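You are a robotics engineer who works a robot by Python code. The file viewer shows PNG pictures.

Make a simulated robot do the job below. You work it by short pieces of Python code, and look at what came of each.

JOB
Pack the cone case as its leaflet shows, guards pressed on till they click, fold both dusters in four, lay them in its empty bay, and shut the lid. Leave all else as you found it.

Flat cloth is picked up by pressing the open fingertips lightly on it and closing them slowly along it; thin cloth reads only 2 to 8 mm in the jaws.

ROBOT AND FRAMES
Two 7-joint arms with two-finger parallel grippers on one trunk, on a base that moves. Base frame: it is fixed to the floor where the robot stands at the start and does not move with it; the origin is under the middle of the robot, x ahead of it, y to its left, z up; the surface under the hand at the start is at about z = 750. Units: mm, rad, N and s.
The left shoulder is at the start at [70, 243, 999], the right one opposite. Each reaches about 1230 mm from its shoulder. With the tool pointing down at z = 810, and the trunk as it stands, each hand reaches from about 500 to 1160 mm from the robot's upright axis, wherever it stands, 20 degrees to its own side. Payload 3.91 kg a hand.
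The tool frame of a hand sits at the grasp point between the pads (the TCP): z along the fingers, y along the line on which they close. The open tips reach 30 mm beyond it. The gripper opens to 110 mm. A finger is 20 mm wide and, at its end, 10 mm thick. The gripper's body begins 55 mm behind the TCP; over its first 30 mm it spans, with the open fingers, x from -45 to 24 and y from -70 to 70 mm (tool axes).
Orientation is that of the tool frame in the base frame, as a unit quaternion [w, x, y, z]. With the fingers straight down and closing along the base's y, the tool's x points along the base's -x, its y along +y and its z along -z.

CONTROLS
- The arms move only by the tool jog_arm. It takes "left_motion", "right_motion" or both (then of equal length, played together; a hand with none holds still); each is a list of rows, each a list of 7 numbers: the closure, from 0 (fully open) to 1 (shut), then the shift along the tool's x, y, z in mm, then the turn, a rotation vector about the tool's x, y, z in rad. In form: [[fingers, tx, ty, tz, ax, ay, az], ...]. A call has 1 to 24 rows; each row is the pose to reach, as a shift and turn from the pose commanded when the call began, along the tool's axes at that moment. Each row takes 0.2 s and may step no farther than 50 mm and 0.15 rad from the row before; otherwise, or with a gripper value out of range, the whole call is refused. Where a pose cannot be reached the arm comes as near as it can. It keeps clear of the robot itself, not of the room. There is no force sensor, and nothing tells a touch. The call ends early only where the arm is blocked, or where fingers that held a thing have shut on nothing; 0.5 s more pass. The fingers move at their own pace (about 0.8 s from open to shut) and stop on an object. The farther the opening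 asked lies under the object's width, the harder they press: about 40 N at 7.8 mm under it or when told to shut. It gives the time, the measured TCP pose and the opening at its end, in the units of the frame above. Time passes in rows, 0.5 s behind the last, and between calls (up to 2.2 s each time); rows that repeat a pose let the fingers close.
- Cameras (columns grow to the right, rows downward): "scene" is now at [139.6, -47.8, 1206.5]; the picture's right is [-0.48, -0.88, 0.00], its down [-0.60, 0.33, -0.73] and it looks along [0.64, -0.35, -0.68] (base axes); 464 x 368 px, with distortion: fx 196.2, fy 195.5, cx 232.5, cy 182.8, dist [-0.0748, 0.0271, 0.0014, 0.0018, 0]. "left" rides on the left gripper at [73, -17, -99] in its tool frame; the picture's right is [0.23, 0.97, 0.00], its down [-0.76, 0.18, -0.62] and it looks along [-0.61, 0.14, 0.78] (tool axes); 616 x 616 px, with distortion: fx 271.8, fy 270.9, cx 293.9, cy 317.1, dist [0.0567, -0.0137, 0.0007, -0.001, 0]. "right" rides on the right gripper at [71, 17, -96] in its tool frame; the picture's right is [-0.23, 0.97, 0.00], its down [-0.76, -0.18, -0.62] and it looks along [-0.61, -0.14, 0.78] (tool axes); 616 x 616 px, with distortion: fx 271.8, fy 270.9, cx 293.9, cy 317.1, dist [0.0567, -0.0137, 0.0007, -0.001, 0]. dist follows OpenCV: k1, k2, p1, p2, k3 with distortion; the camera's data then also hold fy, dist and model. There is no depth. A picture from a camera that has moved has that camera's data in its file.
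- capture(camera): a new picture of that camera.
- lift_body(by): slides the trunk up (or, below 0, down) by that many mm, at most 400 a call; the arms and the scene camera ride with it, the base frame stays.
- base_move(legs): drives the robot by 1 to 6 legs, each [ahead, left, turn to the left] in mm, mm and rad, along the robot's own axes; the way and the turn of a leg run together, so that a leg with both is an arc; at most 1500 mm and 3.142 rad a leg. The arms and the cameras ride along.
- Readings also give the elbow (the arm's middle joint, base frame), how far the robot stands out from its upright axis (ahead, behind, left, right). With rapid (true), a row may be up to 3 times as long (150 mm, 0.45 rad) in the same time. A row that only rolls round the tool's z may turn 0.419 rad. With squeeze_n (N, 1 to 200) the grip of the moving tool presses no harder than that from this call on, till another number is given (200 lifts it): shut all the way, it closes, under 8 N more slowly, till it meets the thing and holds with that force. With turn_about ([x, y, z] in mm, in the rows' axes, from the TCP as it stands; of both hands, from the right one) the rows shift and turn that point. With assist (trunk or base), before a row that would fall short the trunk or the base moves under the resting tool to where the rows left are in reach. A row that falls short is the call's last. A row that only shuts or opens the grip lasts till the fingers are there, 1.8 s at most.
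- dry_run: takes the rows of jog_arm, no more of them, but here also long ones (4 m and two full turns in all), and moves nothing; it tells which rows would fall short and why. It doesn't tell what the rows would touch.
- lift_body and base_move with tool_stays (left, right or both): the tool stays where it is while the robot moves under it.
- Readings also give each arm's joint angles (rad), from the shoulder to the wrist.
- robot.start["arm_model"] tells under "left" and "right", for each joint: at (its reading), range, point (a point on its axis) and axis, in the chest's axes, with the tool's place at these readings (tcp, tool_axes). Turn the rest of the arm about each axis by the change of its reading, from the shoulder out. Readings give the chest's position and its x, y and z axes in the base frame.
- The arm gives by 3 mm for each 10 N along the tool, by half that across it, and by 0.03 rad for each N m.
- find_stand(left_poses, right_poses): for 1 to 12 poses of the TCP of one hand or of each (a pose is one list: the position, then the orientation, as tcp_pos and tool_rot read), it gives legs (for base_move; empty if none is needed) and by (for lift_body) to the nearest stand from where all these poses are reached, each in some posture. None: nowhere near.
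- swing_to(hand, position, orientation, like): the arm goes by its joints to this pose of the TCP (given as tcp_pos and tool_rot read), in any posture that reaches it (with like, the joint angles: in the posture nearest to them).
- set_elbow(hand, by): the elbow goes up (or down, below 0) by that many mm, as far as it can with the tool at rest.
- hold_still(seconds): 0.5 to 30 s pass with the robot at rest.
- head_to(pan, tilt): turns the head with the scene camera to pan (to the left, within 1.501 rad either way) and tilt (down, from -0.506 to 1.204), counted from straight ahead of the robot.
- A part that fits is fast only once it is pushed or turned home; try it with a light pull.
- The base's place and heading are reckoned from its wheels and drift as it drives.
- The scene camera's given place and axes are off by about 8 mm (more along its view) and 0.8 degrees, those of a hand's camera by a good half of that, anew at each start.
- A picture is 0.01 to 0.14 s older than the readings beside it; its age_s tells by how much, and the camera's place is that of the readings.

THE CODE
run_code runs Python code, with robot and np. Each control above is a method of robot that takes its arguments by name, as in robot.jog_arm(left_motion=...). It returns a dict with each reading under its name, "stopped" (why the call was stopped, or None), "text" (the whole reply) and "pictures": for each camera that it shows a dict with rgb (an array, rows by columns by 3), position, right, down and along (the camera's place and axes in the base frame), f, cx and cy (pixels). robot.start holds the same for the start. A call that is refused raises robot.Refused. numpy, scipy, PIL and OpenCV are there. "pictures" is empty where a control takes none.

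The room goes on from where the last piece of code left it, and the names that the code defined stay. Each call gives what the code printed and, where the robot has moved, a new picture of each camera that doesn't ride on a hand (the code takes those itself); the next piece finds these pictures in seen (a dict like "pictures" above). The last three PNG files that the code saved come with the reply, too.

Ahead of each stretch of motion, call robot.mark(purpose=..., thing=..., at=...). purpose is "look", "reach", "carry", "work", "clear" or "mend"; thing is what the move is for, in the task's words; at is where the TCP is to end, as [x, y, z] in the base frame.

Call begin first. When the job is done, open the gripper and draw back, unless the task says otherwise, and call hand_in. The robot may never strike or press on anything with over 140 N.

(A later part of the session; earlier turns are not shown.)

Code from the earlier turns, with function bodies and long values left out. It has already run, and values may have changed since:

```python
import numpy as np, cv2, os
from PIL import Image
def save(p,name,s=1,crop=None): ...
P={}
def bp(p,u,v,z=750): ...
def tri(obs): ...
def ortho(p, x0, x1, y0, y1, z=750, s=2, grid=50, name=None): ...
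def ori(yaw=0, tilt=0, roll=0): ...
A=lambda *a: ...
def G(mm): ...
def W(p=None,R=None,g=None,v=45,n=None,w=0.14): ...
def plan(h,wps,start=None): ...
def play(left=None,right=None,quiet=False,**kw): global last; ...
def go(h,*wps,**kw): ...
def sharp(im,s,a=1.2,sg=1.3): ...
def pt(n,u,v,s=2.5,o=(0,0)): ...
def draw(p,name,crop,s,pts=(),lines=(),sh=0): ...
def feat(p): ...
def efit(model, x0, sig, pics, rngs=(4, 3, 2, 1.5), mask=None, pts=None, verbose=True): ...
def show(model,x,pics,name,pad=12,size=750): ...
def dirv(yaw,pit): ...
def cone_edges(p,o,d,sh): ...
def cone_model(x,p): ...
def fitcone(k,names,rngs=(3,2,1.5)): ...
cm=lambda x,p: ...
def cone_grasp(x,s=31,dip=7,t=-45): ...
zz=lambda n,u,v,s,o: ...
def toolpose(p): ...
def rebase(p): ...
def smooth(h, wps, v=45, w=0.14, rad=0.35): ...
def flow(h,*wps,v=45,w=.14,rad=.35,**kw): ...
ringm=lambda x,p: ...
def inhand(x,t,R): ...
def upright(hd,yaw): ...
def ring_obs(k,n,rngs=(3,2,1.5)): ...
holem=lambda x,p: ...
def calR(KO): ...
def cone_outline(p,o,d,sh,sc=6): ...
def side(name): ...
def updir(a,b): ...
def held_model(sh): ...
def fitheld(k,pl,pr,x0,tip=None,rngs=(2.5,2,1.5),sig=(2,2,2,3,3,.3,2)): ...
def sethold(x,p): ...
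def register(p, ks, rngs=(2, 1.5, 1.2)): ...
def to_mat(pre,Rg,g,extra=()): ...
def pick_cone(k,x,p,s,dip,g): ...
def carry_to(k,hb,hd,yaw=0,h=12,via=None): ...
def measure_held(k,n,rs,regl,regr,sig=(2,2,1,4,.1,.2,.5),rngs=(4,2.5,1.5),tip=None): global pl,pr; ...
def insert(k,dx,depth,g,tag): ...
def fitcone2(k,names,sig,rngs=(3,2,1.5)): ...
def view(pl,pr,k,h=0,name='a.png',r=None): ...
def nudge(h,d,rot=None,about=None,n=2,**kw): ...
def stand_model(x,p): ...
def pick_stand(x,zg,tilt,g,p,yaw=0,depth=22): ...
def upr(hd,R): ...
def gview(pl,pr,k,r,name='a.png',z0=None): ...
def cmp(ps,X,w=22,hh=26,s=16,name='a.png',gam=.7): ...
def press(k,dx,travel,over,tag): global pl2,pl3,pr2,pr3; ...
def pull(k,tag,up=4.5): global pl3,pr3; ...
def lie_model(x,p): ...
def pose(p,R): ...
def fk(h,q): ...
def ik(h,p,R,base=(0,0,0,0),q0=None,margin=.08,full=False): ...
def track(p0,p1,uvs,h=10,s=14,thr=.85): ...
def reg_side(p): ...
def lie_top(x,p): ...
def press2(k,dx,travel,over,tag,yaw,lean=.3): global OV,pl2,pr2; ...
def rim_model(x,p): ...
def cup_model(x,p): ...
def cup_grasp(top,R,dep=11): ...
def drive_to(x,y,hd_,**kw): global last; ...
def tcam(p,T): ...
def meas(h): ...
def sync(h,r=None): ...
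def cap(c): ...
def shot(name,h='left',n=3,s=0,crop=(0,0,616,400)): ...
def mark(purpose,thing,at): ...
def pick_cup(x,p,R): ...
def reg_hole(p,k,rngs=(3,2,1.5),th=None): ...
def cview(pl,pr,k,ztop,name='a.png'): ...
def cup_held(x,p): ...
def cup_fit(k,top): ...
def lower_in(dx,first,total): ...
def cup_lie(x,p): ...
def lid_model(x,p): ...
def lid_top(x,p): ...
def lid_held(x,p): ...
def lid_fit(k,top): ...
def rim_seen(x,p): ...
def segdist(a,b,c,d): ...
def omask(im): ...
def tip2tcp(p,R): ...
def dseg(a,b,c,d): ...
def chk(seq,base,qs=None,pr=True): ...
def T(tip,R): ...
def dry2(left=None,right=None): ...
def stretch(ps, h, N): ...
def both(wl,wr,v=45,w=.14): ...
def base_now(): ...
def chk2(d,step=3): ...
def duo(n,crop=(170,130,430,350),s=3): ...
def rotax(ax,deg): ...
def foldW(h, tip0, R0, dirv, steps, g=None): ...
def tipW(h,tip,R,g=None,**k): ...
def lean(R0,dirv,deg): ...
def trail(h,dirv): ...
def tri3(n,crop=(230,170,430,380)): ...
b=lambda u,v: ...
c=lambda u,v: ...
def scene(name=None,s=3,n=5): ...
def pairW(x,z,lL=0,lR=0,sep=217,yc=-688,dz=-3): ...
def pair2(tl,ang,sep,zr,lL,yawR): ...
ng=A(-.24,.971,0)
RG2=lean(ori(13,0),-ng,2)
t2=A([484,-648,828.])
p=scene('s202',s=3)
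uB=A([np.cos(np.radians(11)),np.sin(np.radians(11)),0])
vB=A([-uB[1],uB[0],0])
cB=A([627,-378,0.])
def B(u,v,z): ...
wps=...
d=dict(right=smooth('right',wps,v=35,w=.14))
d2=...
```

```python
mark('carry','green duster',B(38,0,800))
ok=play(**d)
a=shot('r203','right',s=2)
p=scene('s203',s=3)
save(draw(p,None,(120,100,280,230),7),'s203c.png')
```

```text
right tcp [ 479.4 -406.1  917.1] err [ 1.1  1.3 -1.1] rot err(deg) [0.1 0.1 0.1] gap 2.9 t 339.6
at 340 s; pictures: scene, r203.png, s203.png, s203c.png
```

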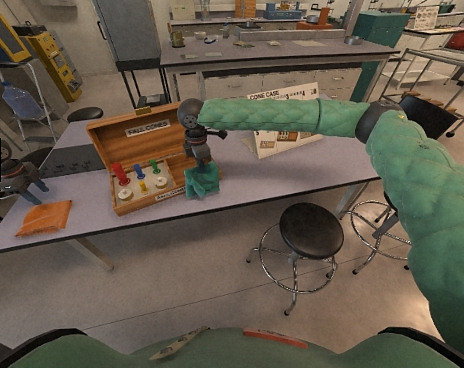

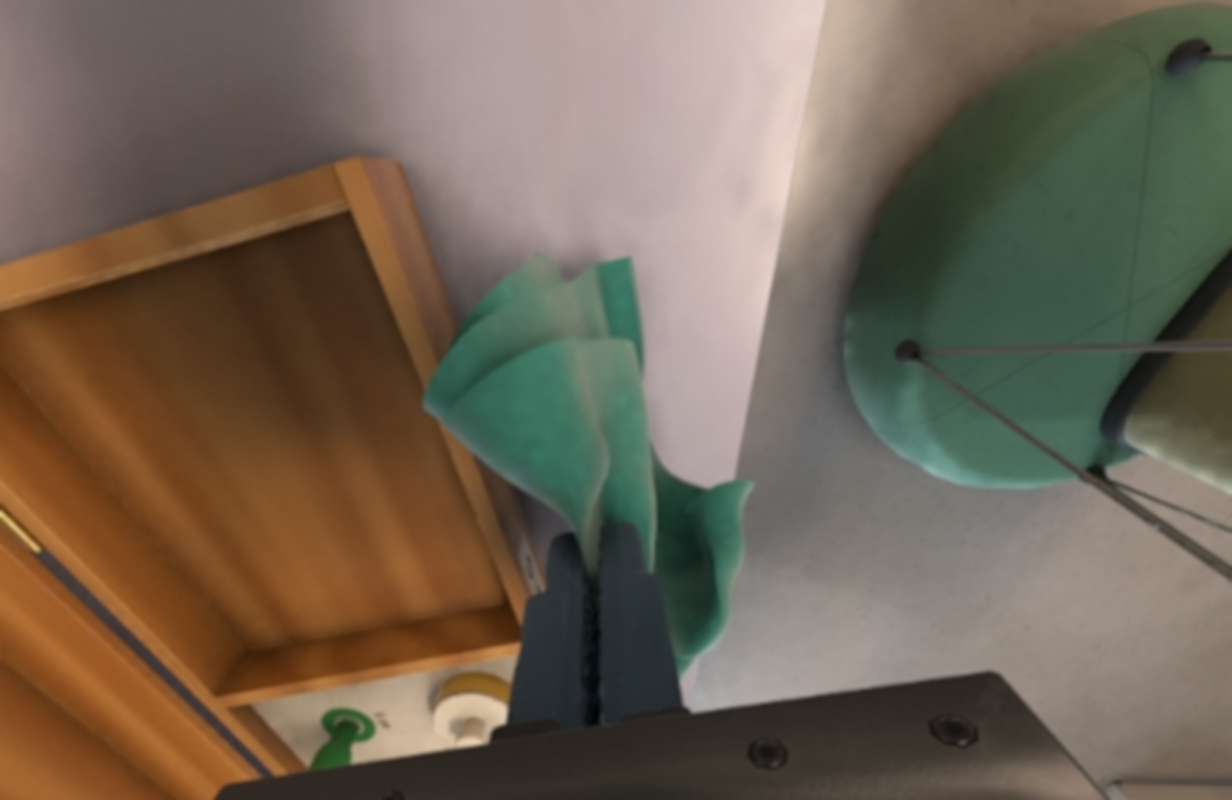

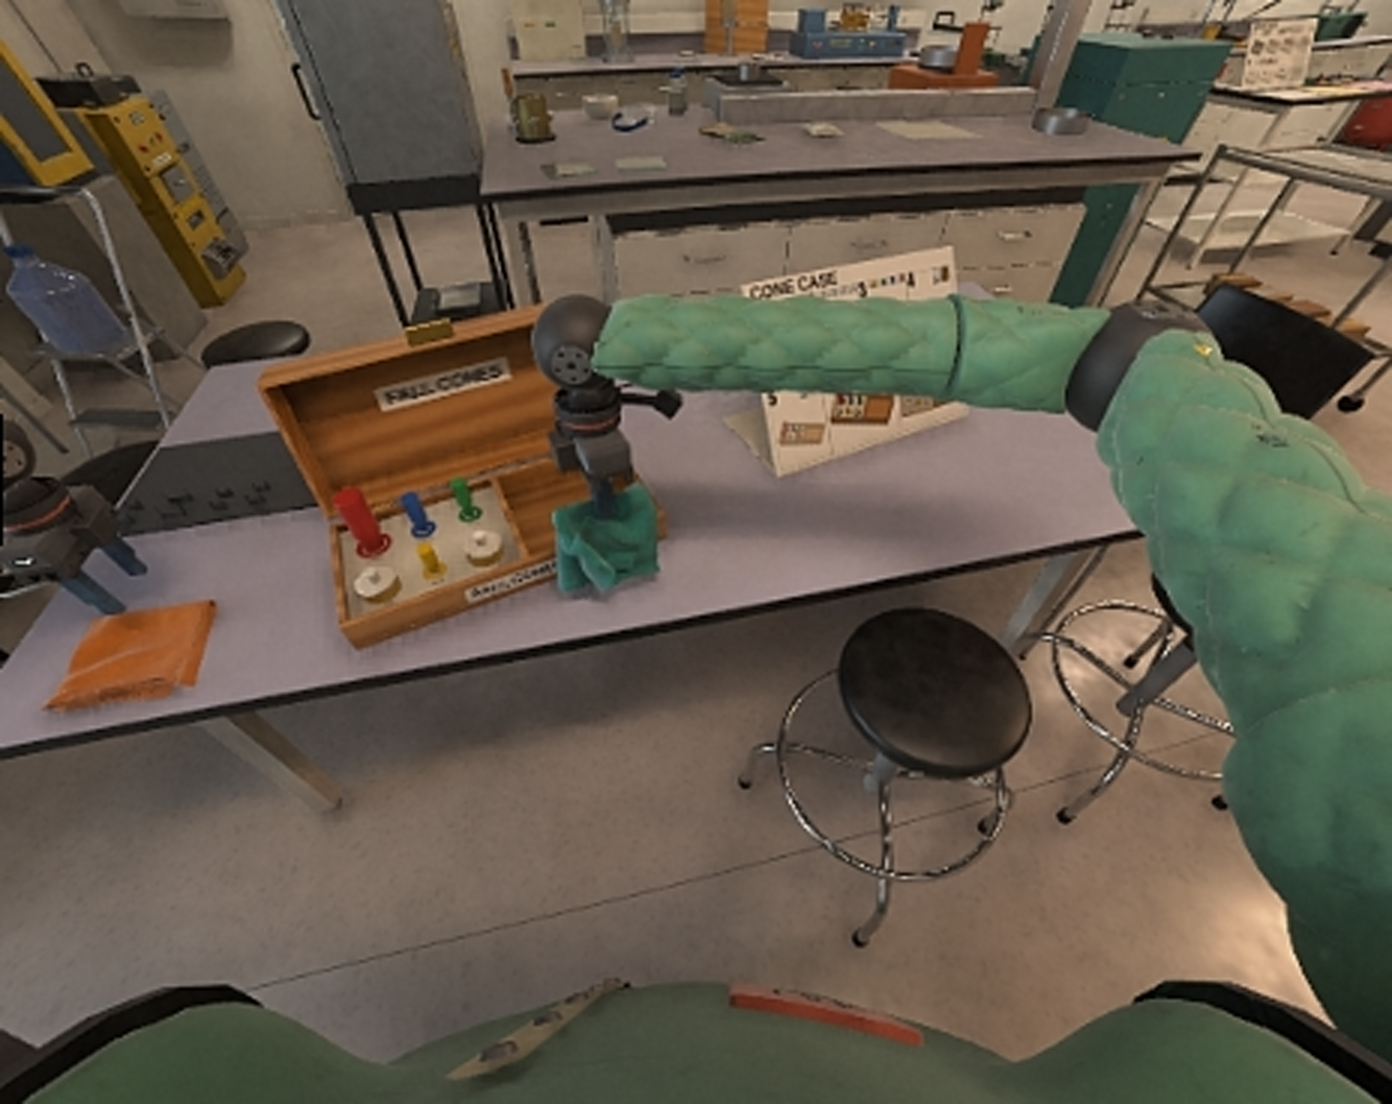

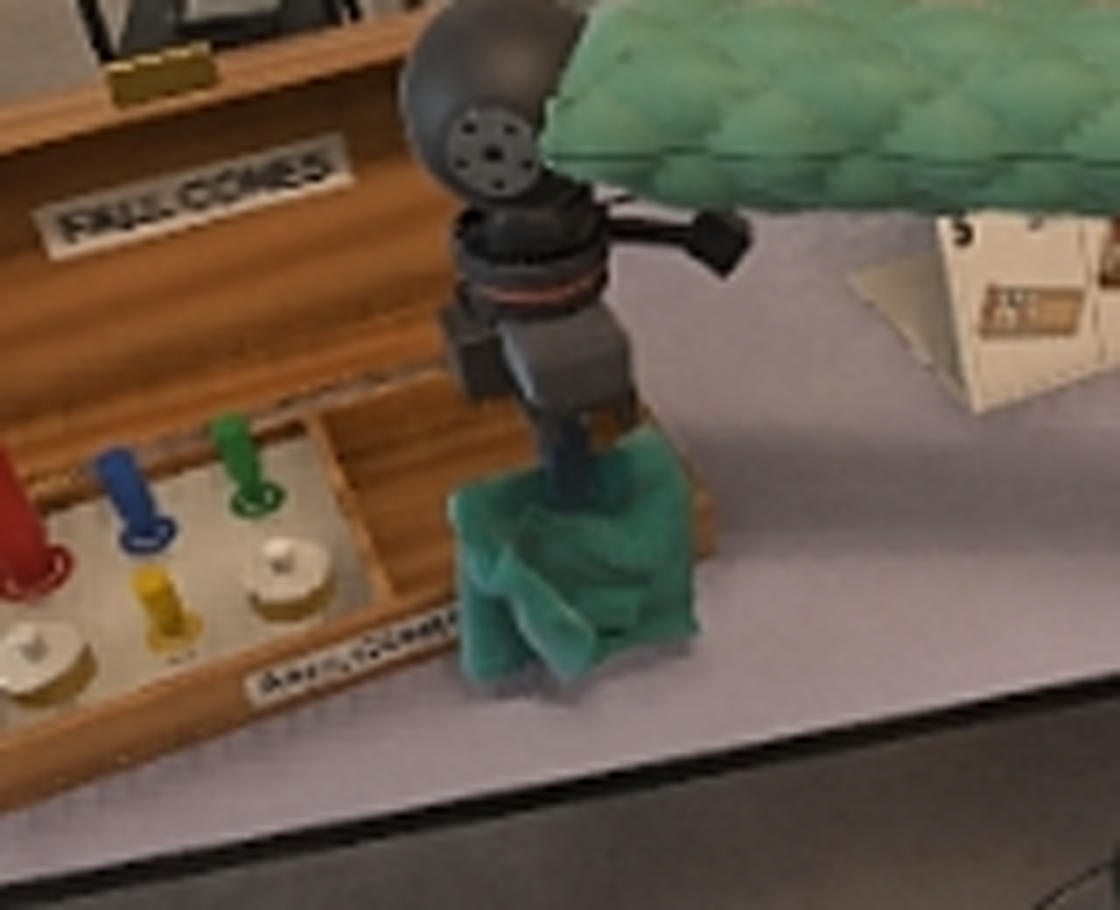

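```python
def uv(X): X=A(X)-cB;return np.round([X@uB,X@vB,X[2]],1)
for nm,(h,s) in dict(spine=((424,402),(648,430)),rb=((632,258),(697,635)),flap=((752,483),(570,682)),flap2=((752,483),(595,640)),topedge=((632,342),(640,610))).items():
    X,e=tri([pt('r203',*h,2,(0,0)),pt('s203',*s,7,(120,100))]);print(nm,uv(X),e)
for nm,h in dict(ifr=(335,167),ofr=(357,157),ibl=(215,695),ifl=(518,642)).items():
    print(nm,uv(bp(*pt('r203',*h,2,(0,0)),797.5)))
p=scene('s203b',s=3,n=12)
save(sharp(draw(p,None,(170,150,240,215),14)) if False else draw(p,None,(170,150,240,215),14),'s203d.png')
save(draw(P['r203'],None,(190,100,400,360),5),'r203c.png')
```

```text
spine [-123.   -54.6  894.2] [2.7, 2.7]
rb [-175.9  -57.   780.1] [0.0, 0.0]
flap [-207.1   24.5  815.9] [2.6, 2.6]
flap2 [-203.8   10.1  839.4] [0.3, 0.3]
topedge [-168.7  -31.8  805.5] [4.5, 4.5]
ifr [ -89.7 -100.8  797.5]
ofr [ -97.4 -101.4  797.5]
ibl [ 96.1  94.5 797.5]
ifl [-85.5  94.9 797.5]
at 340 s; pictures: s203b.png, s203d.png, r203c.png
```

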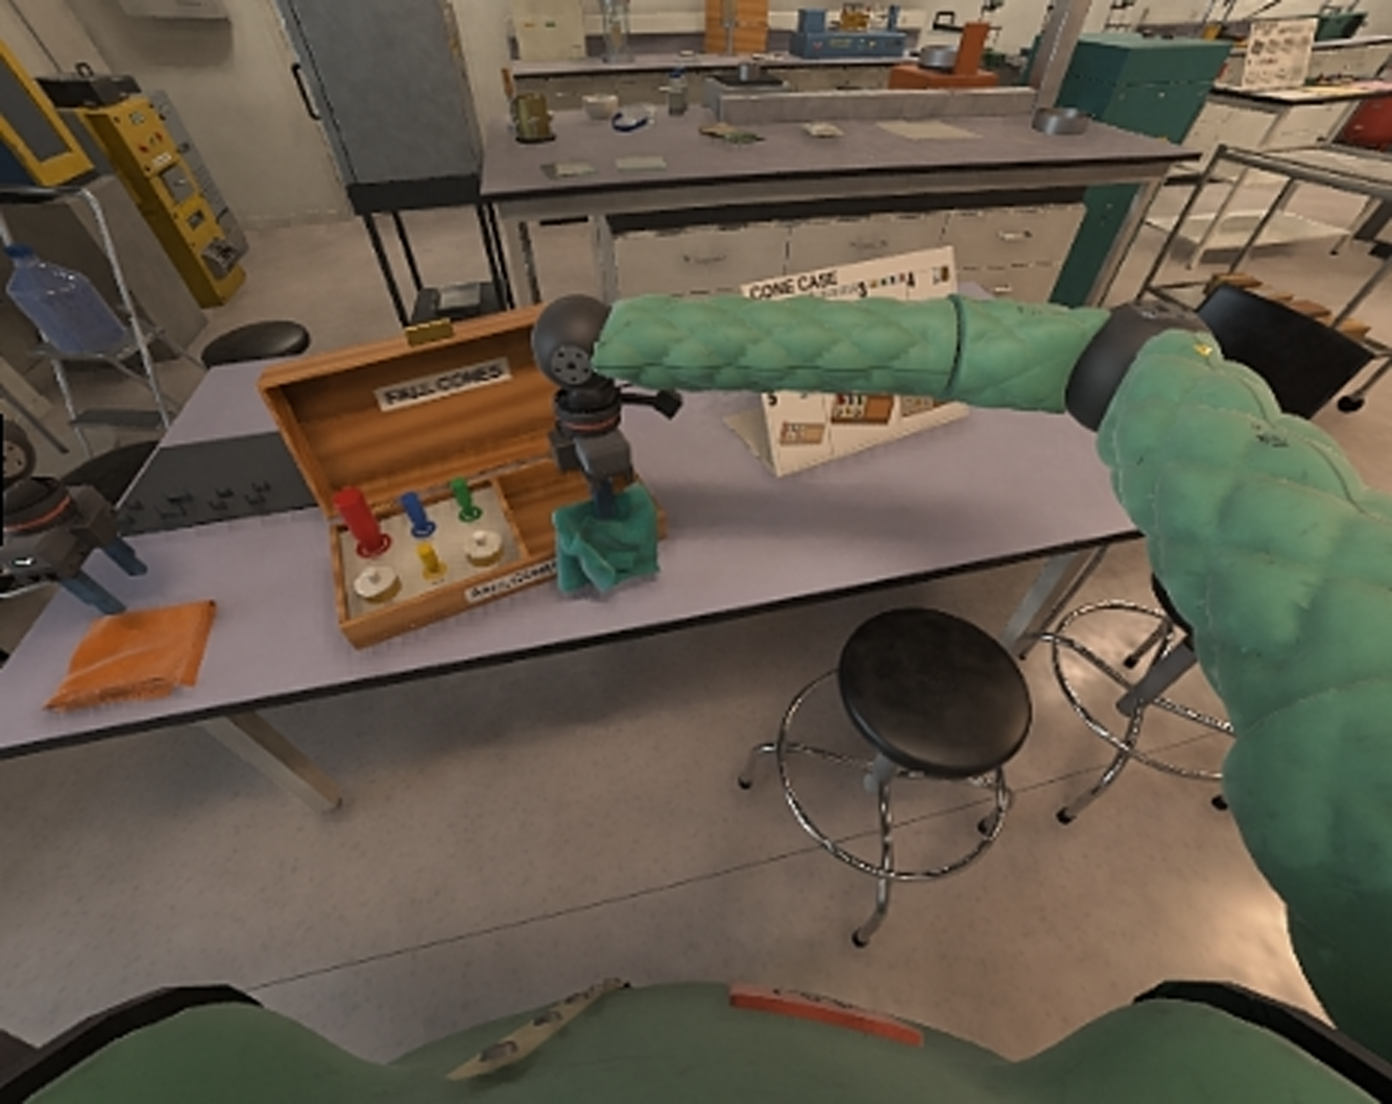

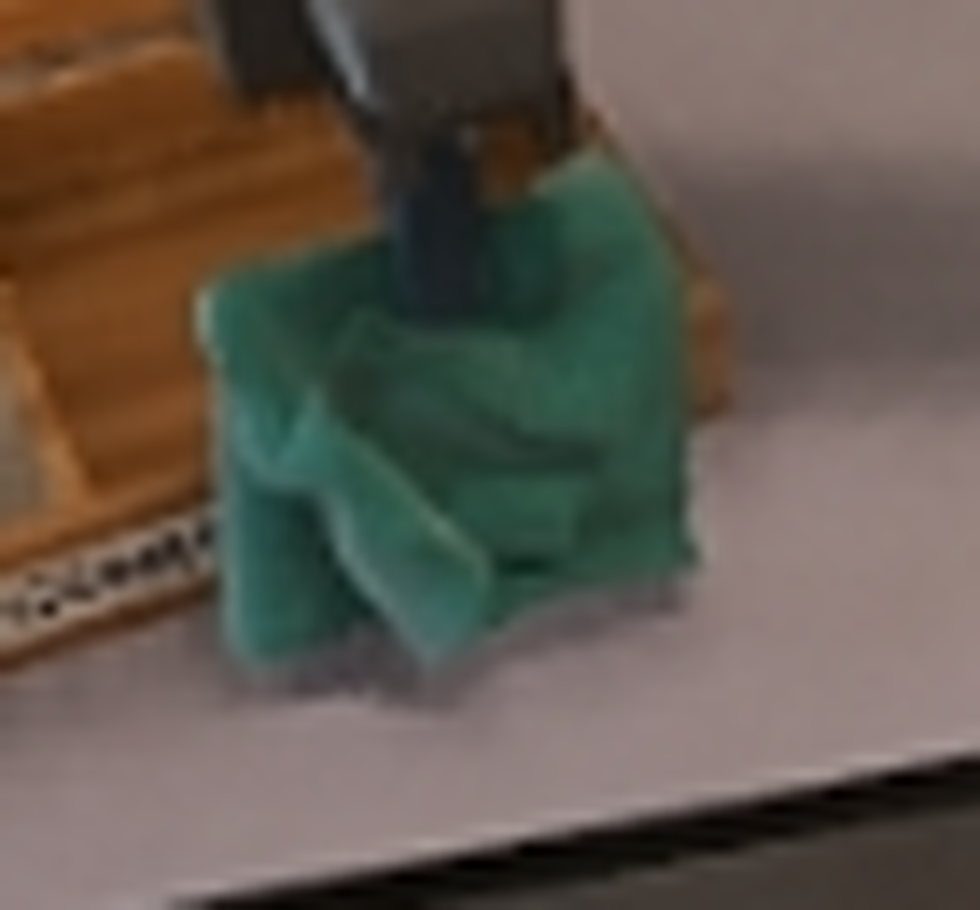

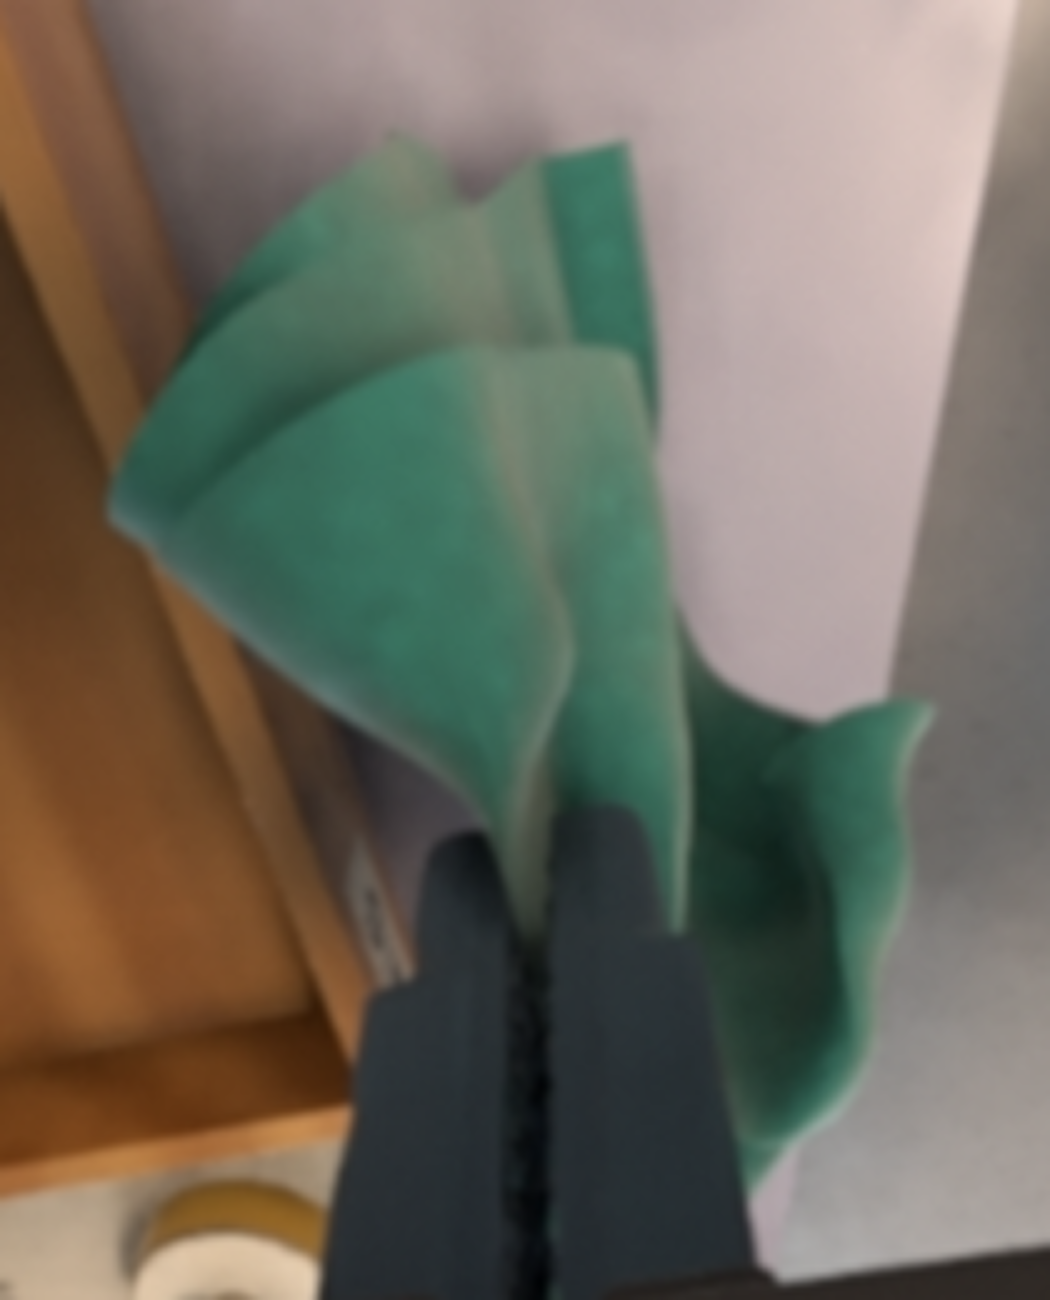

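```python
R101=ori(101,0)
wps=[tipW('right',B(-100,-2,872),R101,1.0),tipW('right',B(-45,-3,832),R101,1.0),tipW('right',B(2,-3,795),R101,1.0),tipW('right',B(38,-3,772),R101,1.0)]
ok=flow('right',*wps,v=22)
a=shot('r204','right',s=2)
p=scene('s204',s=3)
save(draw(p,None,(130,110,250,210),9),'s204c.png')
```

```text
right tcp [ 664.6 -374.6  801.2] err [ 1.2 -0.1 -1. ] rot err(deg) [ 0.  -0.2 -0.2] gap 2.9 t 343.1
at 343 s; pictures: scene, r204.png, s204.png, s204c.png
```

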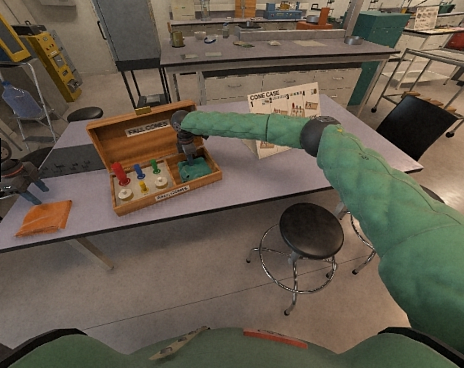

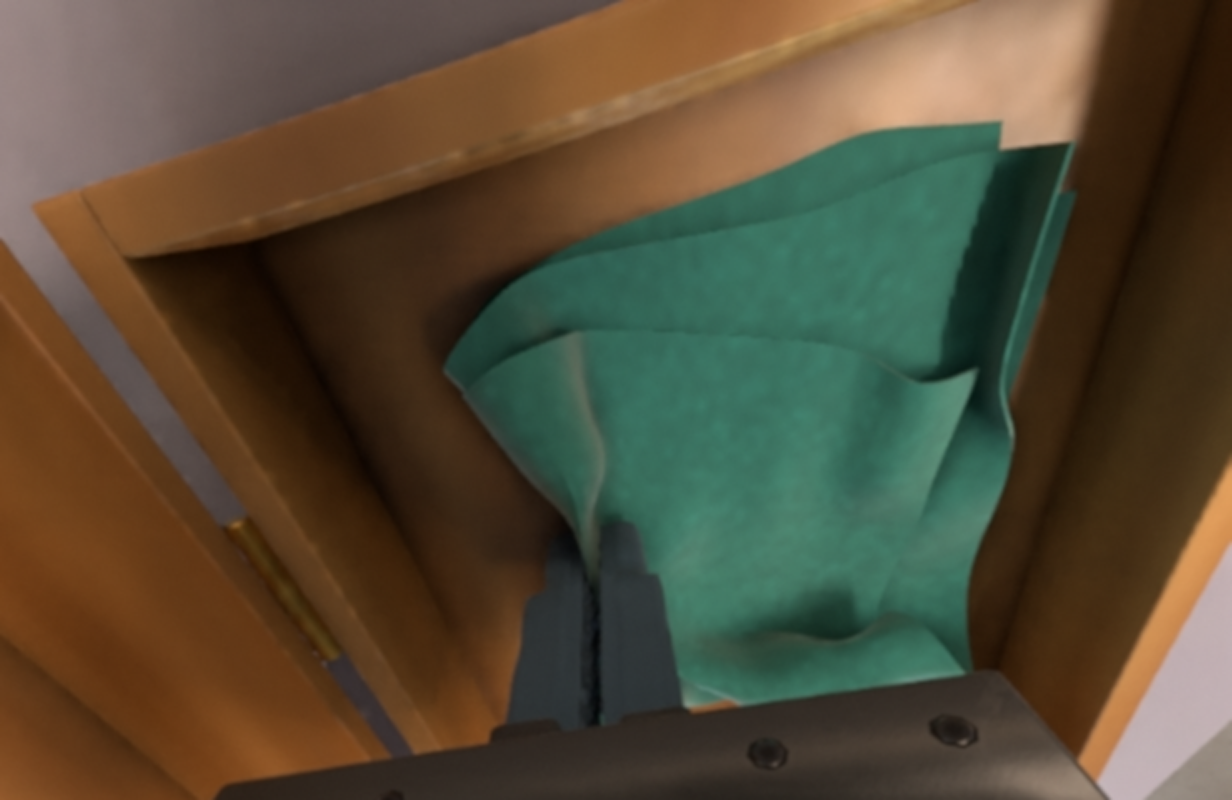

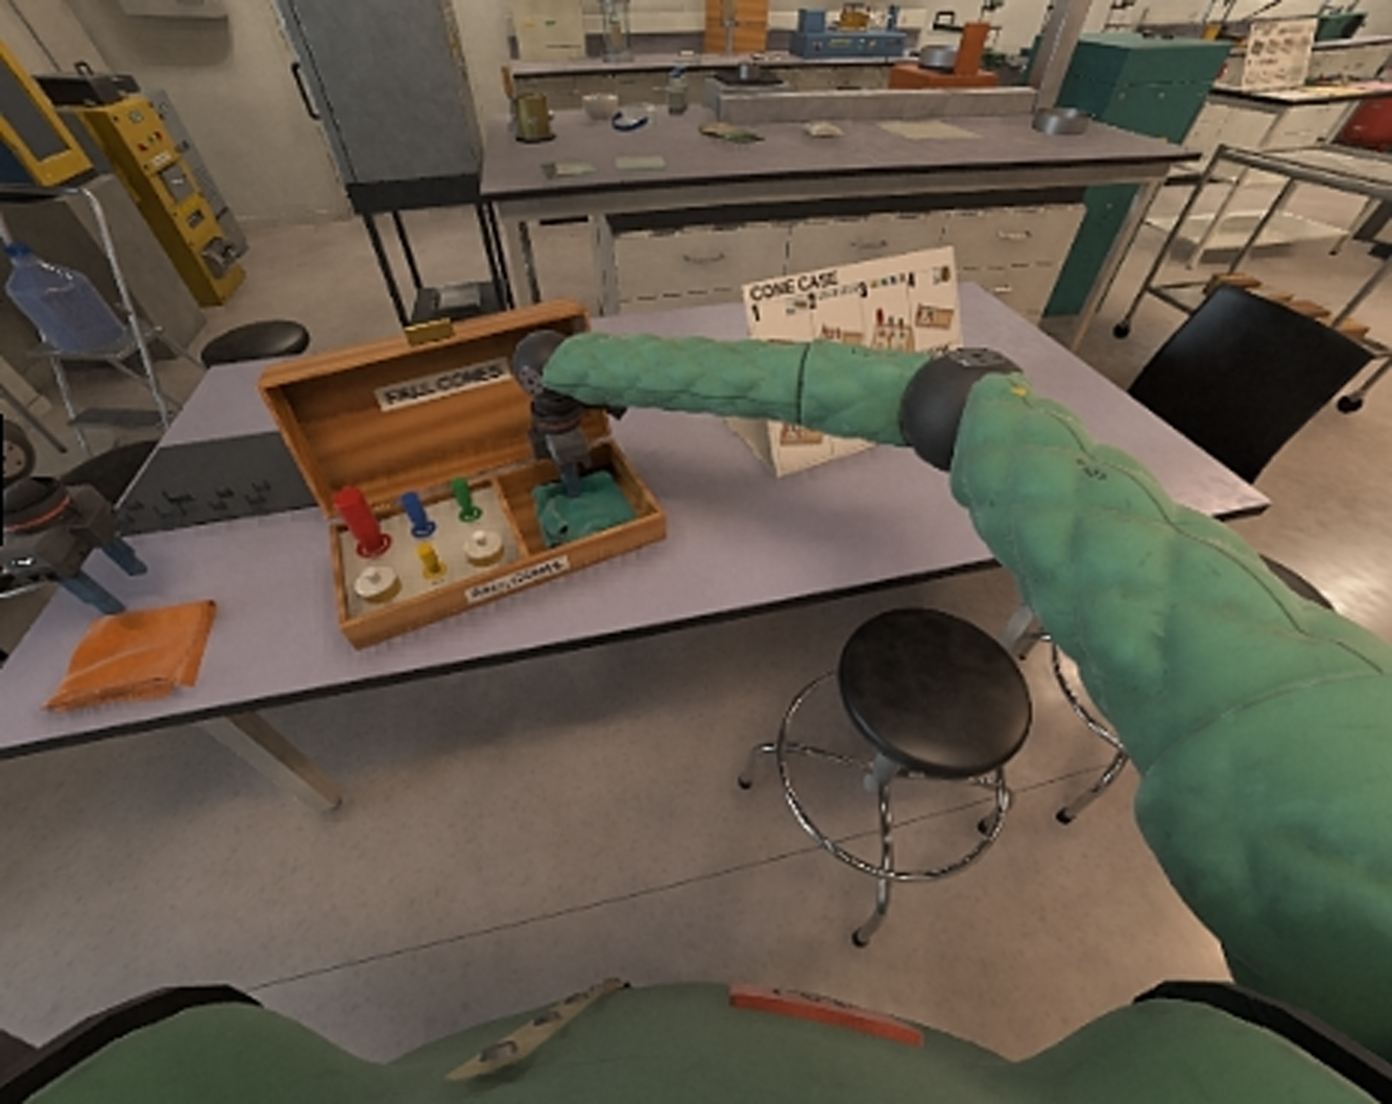

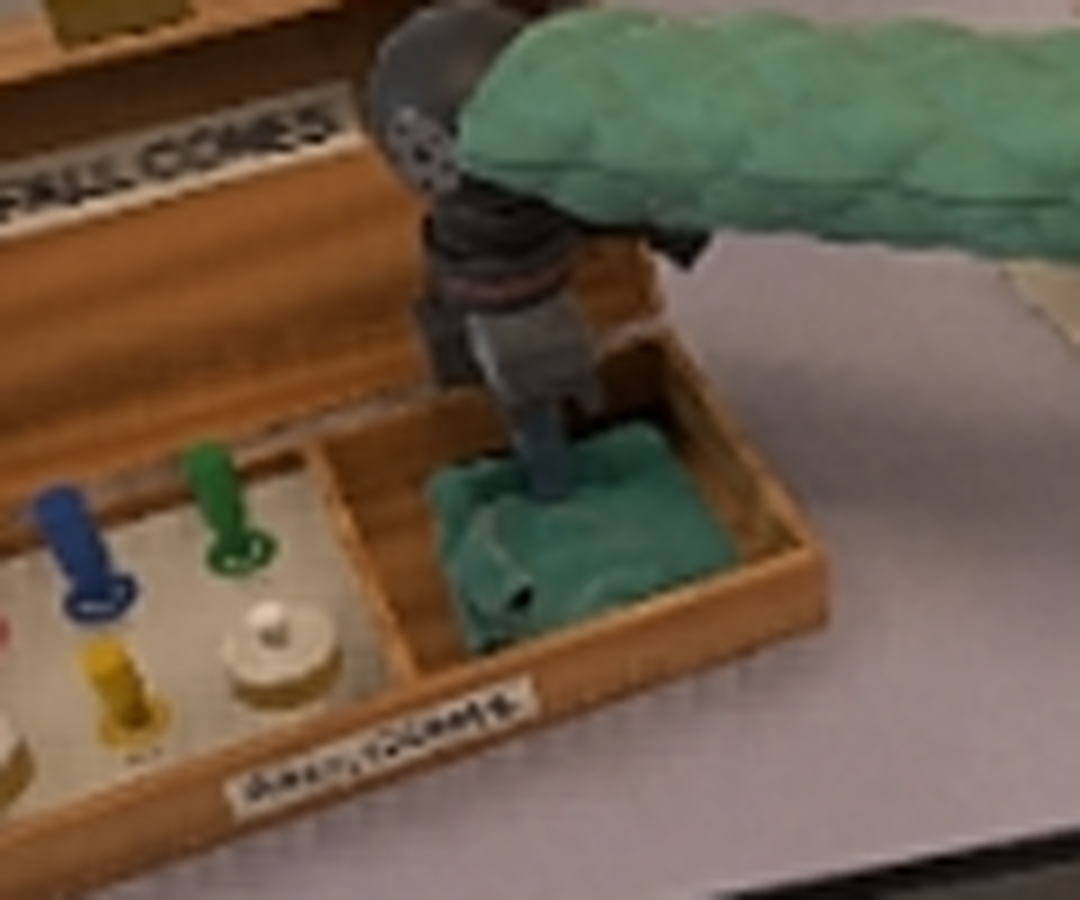

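```python
mark('clear','green duster',B(10,-10,880))
ok=go('right',tipW('right',B(40,-3,769),R101,G(22),n=2),tipW('right',B(40,-3,771),R101,G(48),n=2),tipW('right',B(34,-3,805),R101,G(48),n=2),tipW('right',B(10,-8,850),R101,G(48),n=3))
a=shot('r205','right',s=2)
p=scene('s205',s=3)
save(draw(p,None,(130,110,250,210),9),'s205c.png')
def orthoB(p,z=765,s=4,name=None,u0=-110,u1=110,v0=-110,v1=110):
    q=dict(p);Rm=np.stack([uB,vB,[0,0,1.]],1)
    q['position']=Rm.T@(p['position']-cB)
    for k in('right','down','along'): q[k]=Rm.T@p[k]
    return ortho(q,u0,u1,v0,v1,z,s,20,name)
orthoB(a,name='o205.png');
```

```text
right tcp [ 637.7 -384.2  879. ] err [ 0.8  0.6 -1.2] rot err(deg) [-0.1  0.1 -0.2] gap 48.4 t 345.4
at 345 s; pictures: scene, s205.png, s205c.png, o205.png
```

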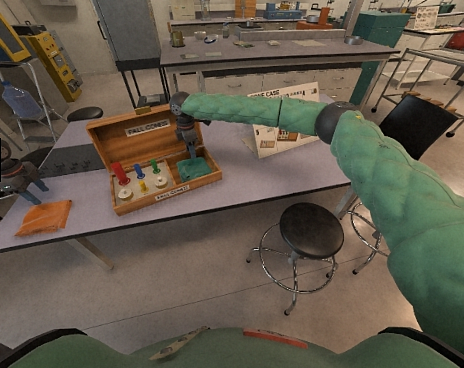

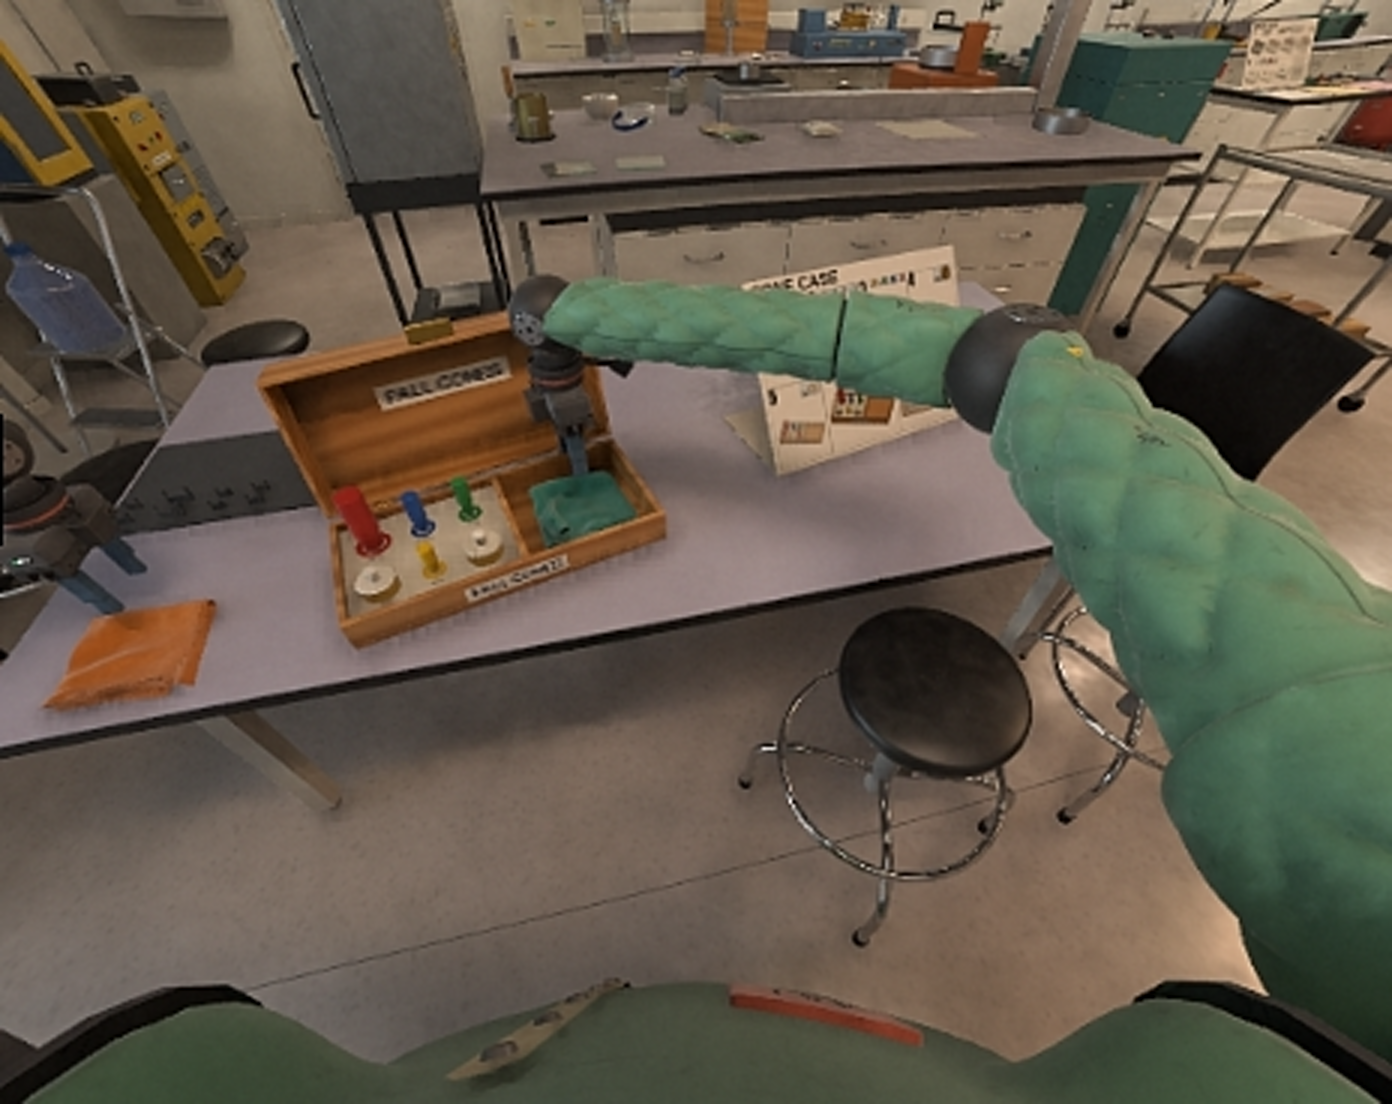

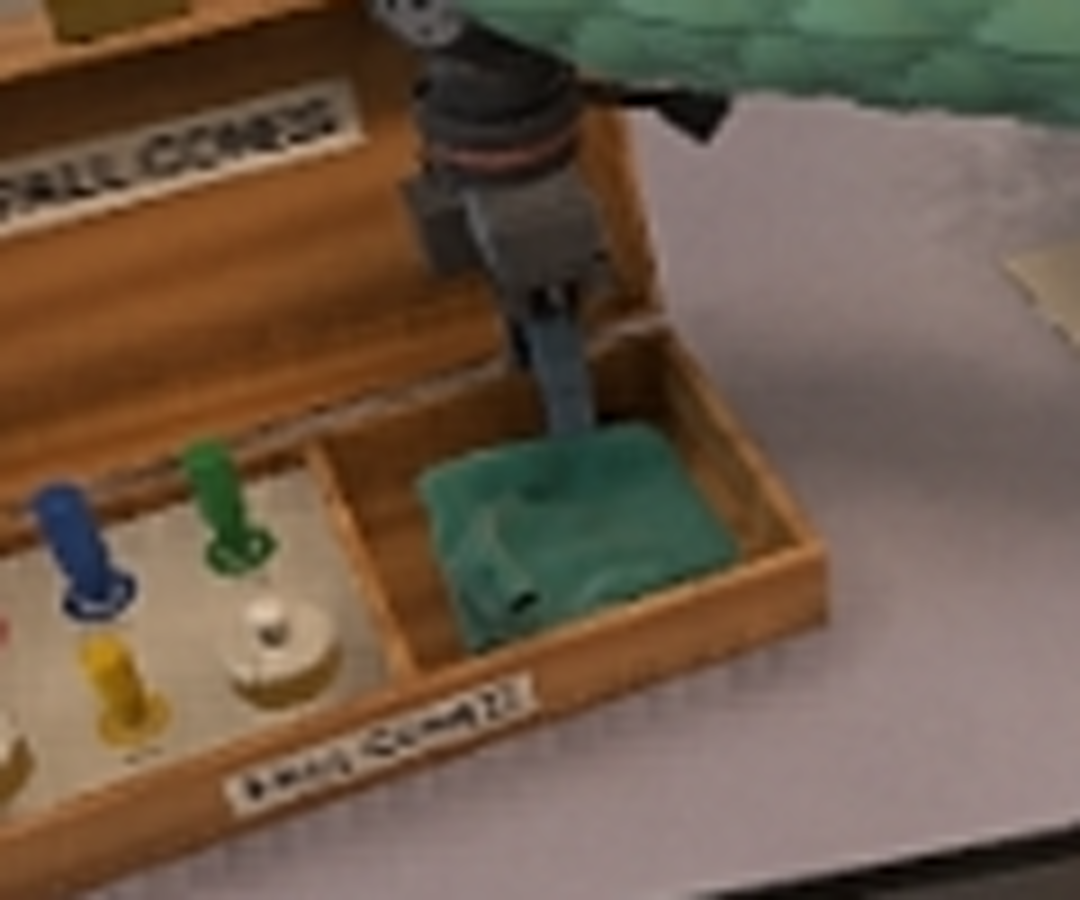

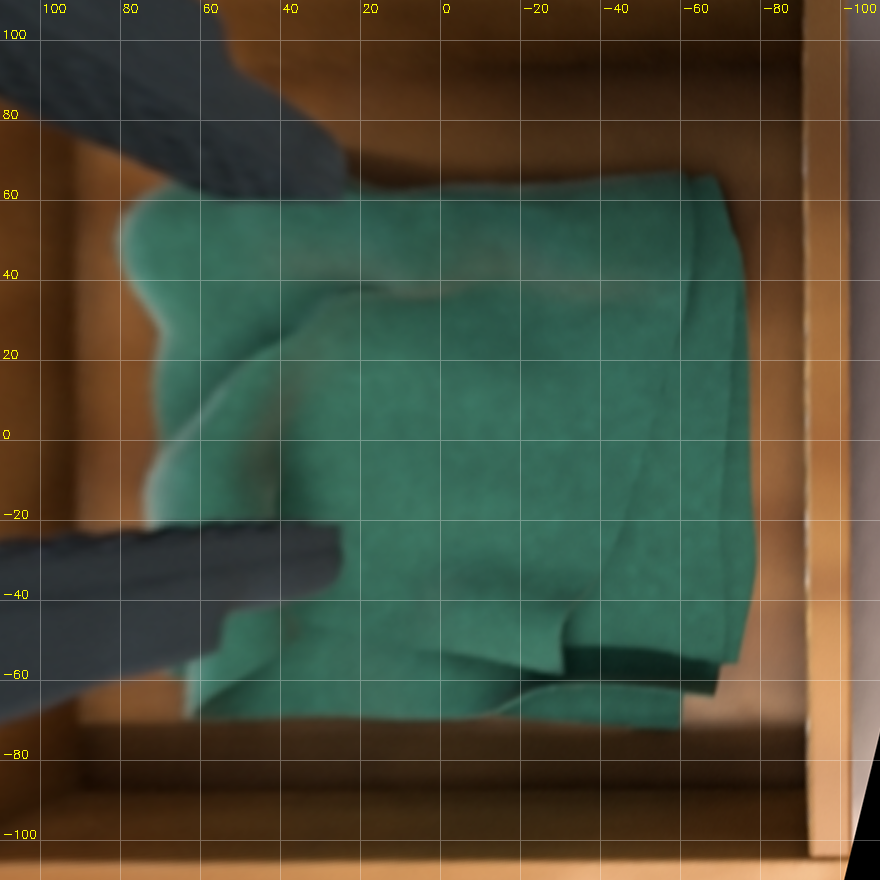

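```python
a=shot('r206','right',n=6)
save(draw(a,None,(200,130,500,400),4),'r206c.png')
p=scene('s206',s=3,n=12)
save(draw(p,None,(165,145,225,195),16),'s206c.png')
ims=[ortho(P[k],380,600,-780,-560,z=755,s=3,grid=20) for k in ['aa1r','aa2r']]
Image.fromarray(np.hstack(ims)).save('cmp.png')
```

```text
at 345 s; pictures: s206.png, s206c.png, cmp.png
```

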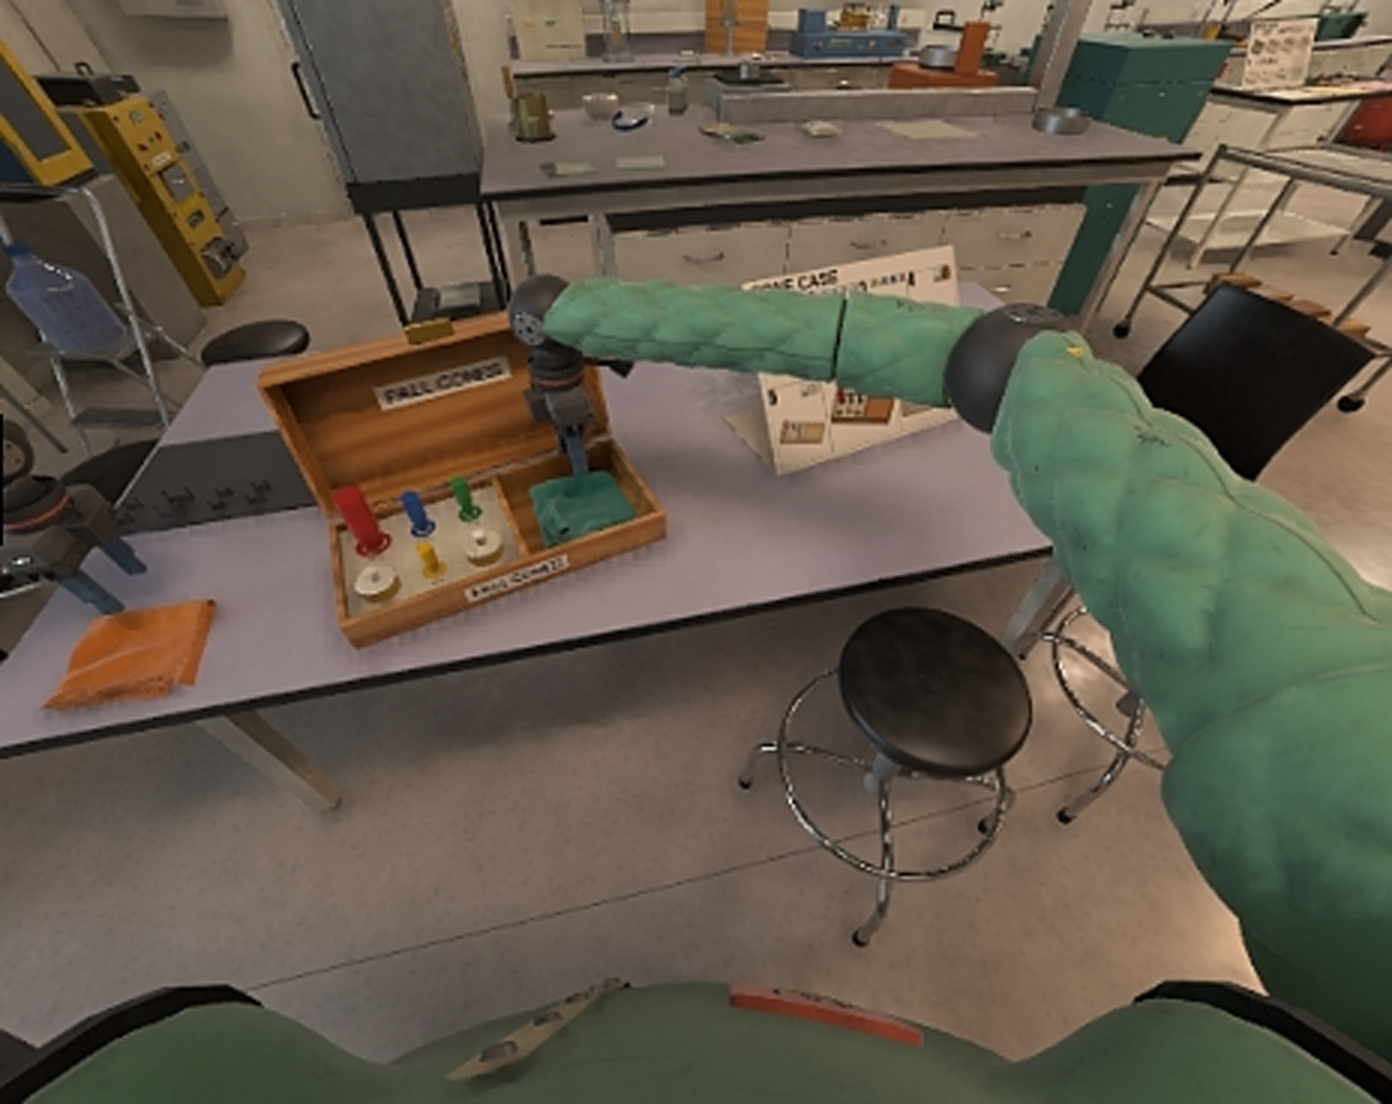

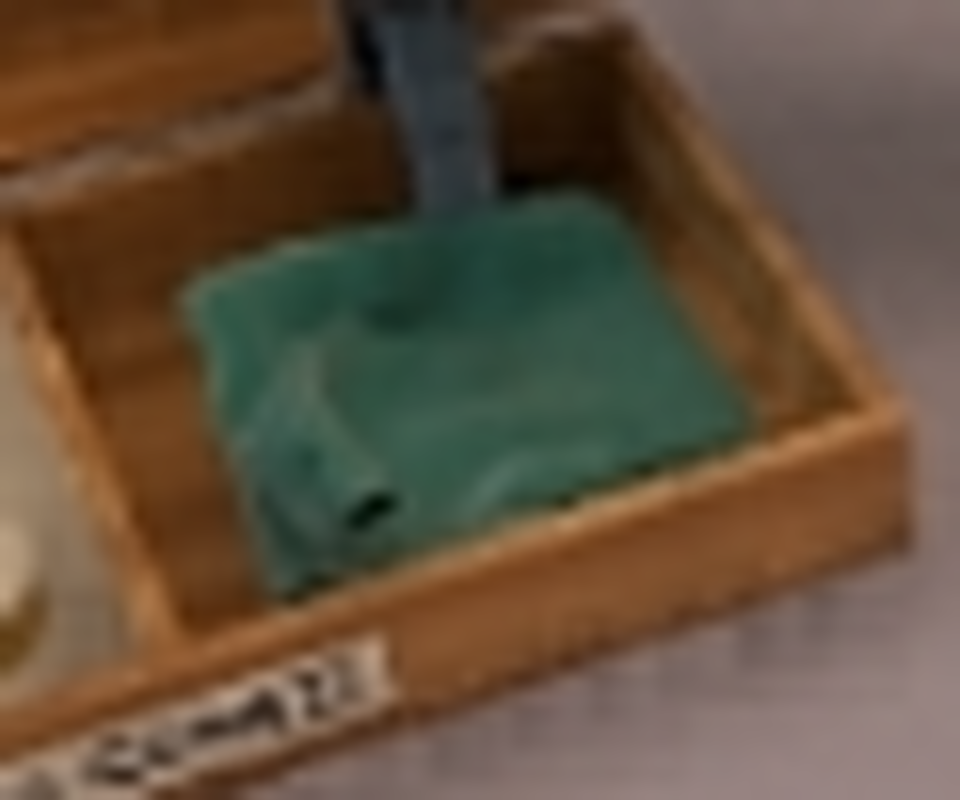

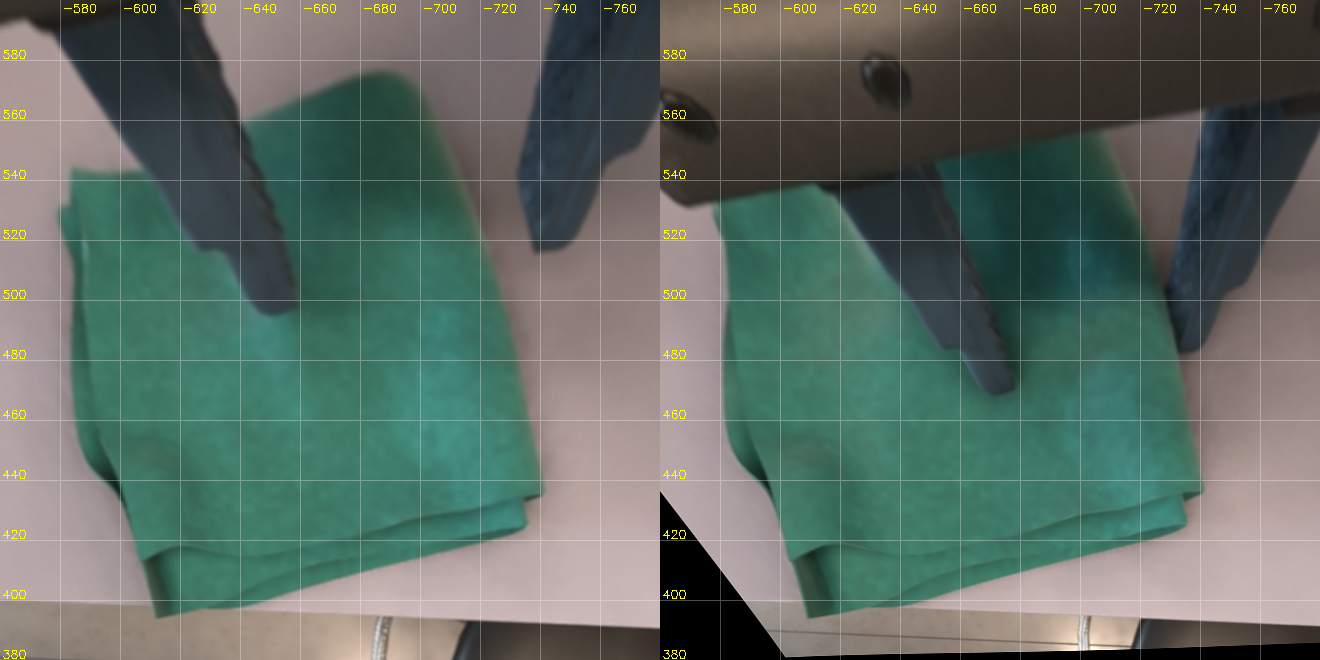

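View /r206c.png

```text
The path /r206c.png does not exist. Please provide a valid path.
```

```python
im=draw(P['r206'],None,(210,130,470,390),5).astype('f4')
im=np.clip((im-20)*2.0,0,255).astype('u1')
save(im,'r206d.png')
im=draw(P['r204'],None,(280,250,520,380),5).astype('f4')
save(np.clip((im-20)*1.6,0,255).astype('u1'),'r204d.png')
```

```text
at 345 s; pictures: r206d.png, r204d.png
```

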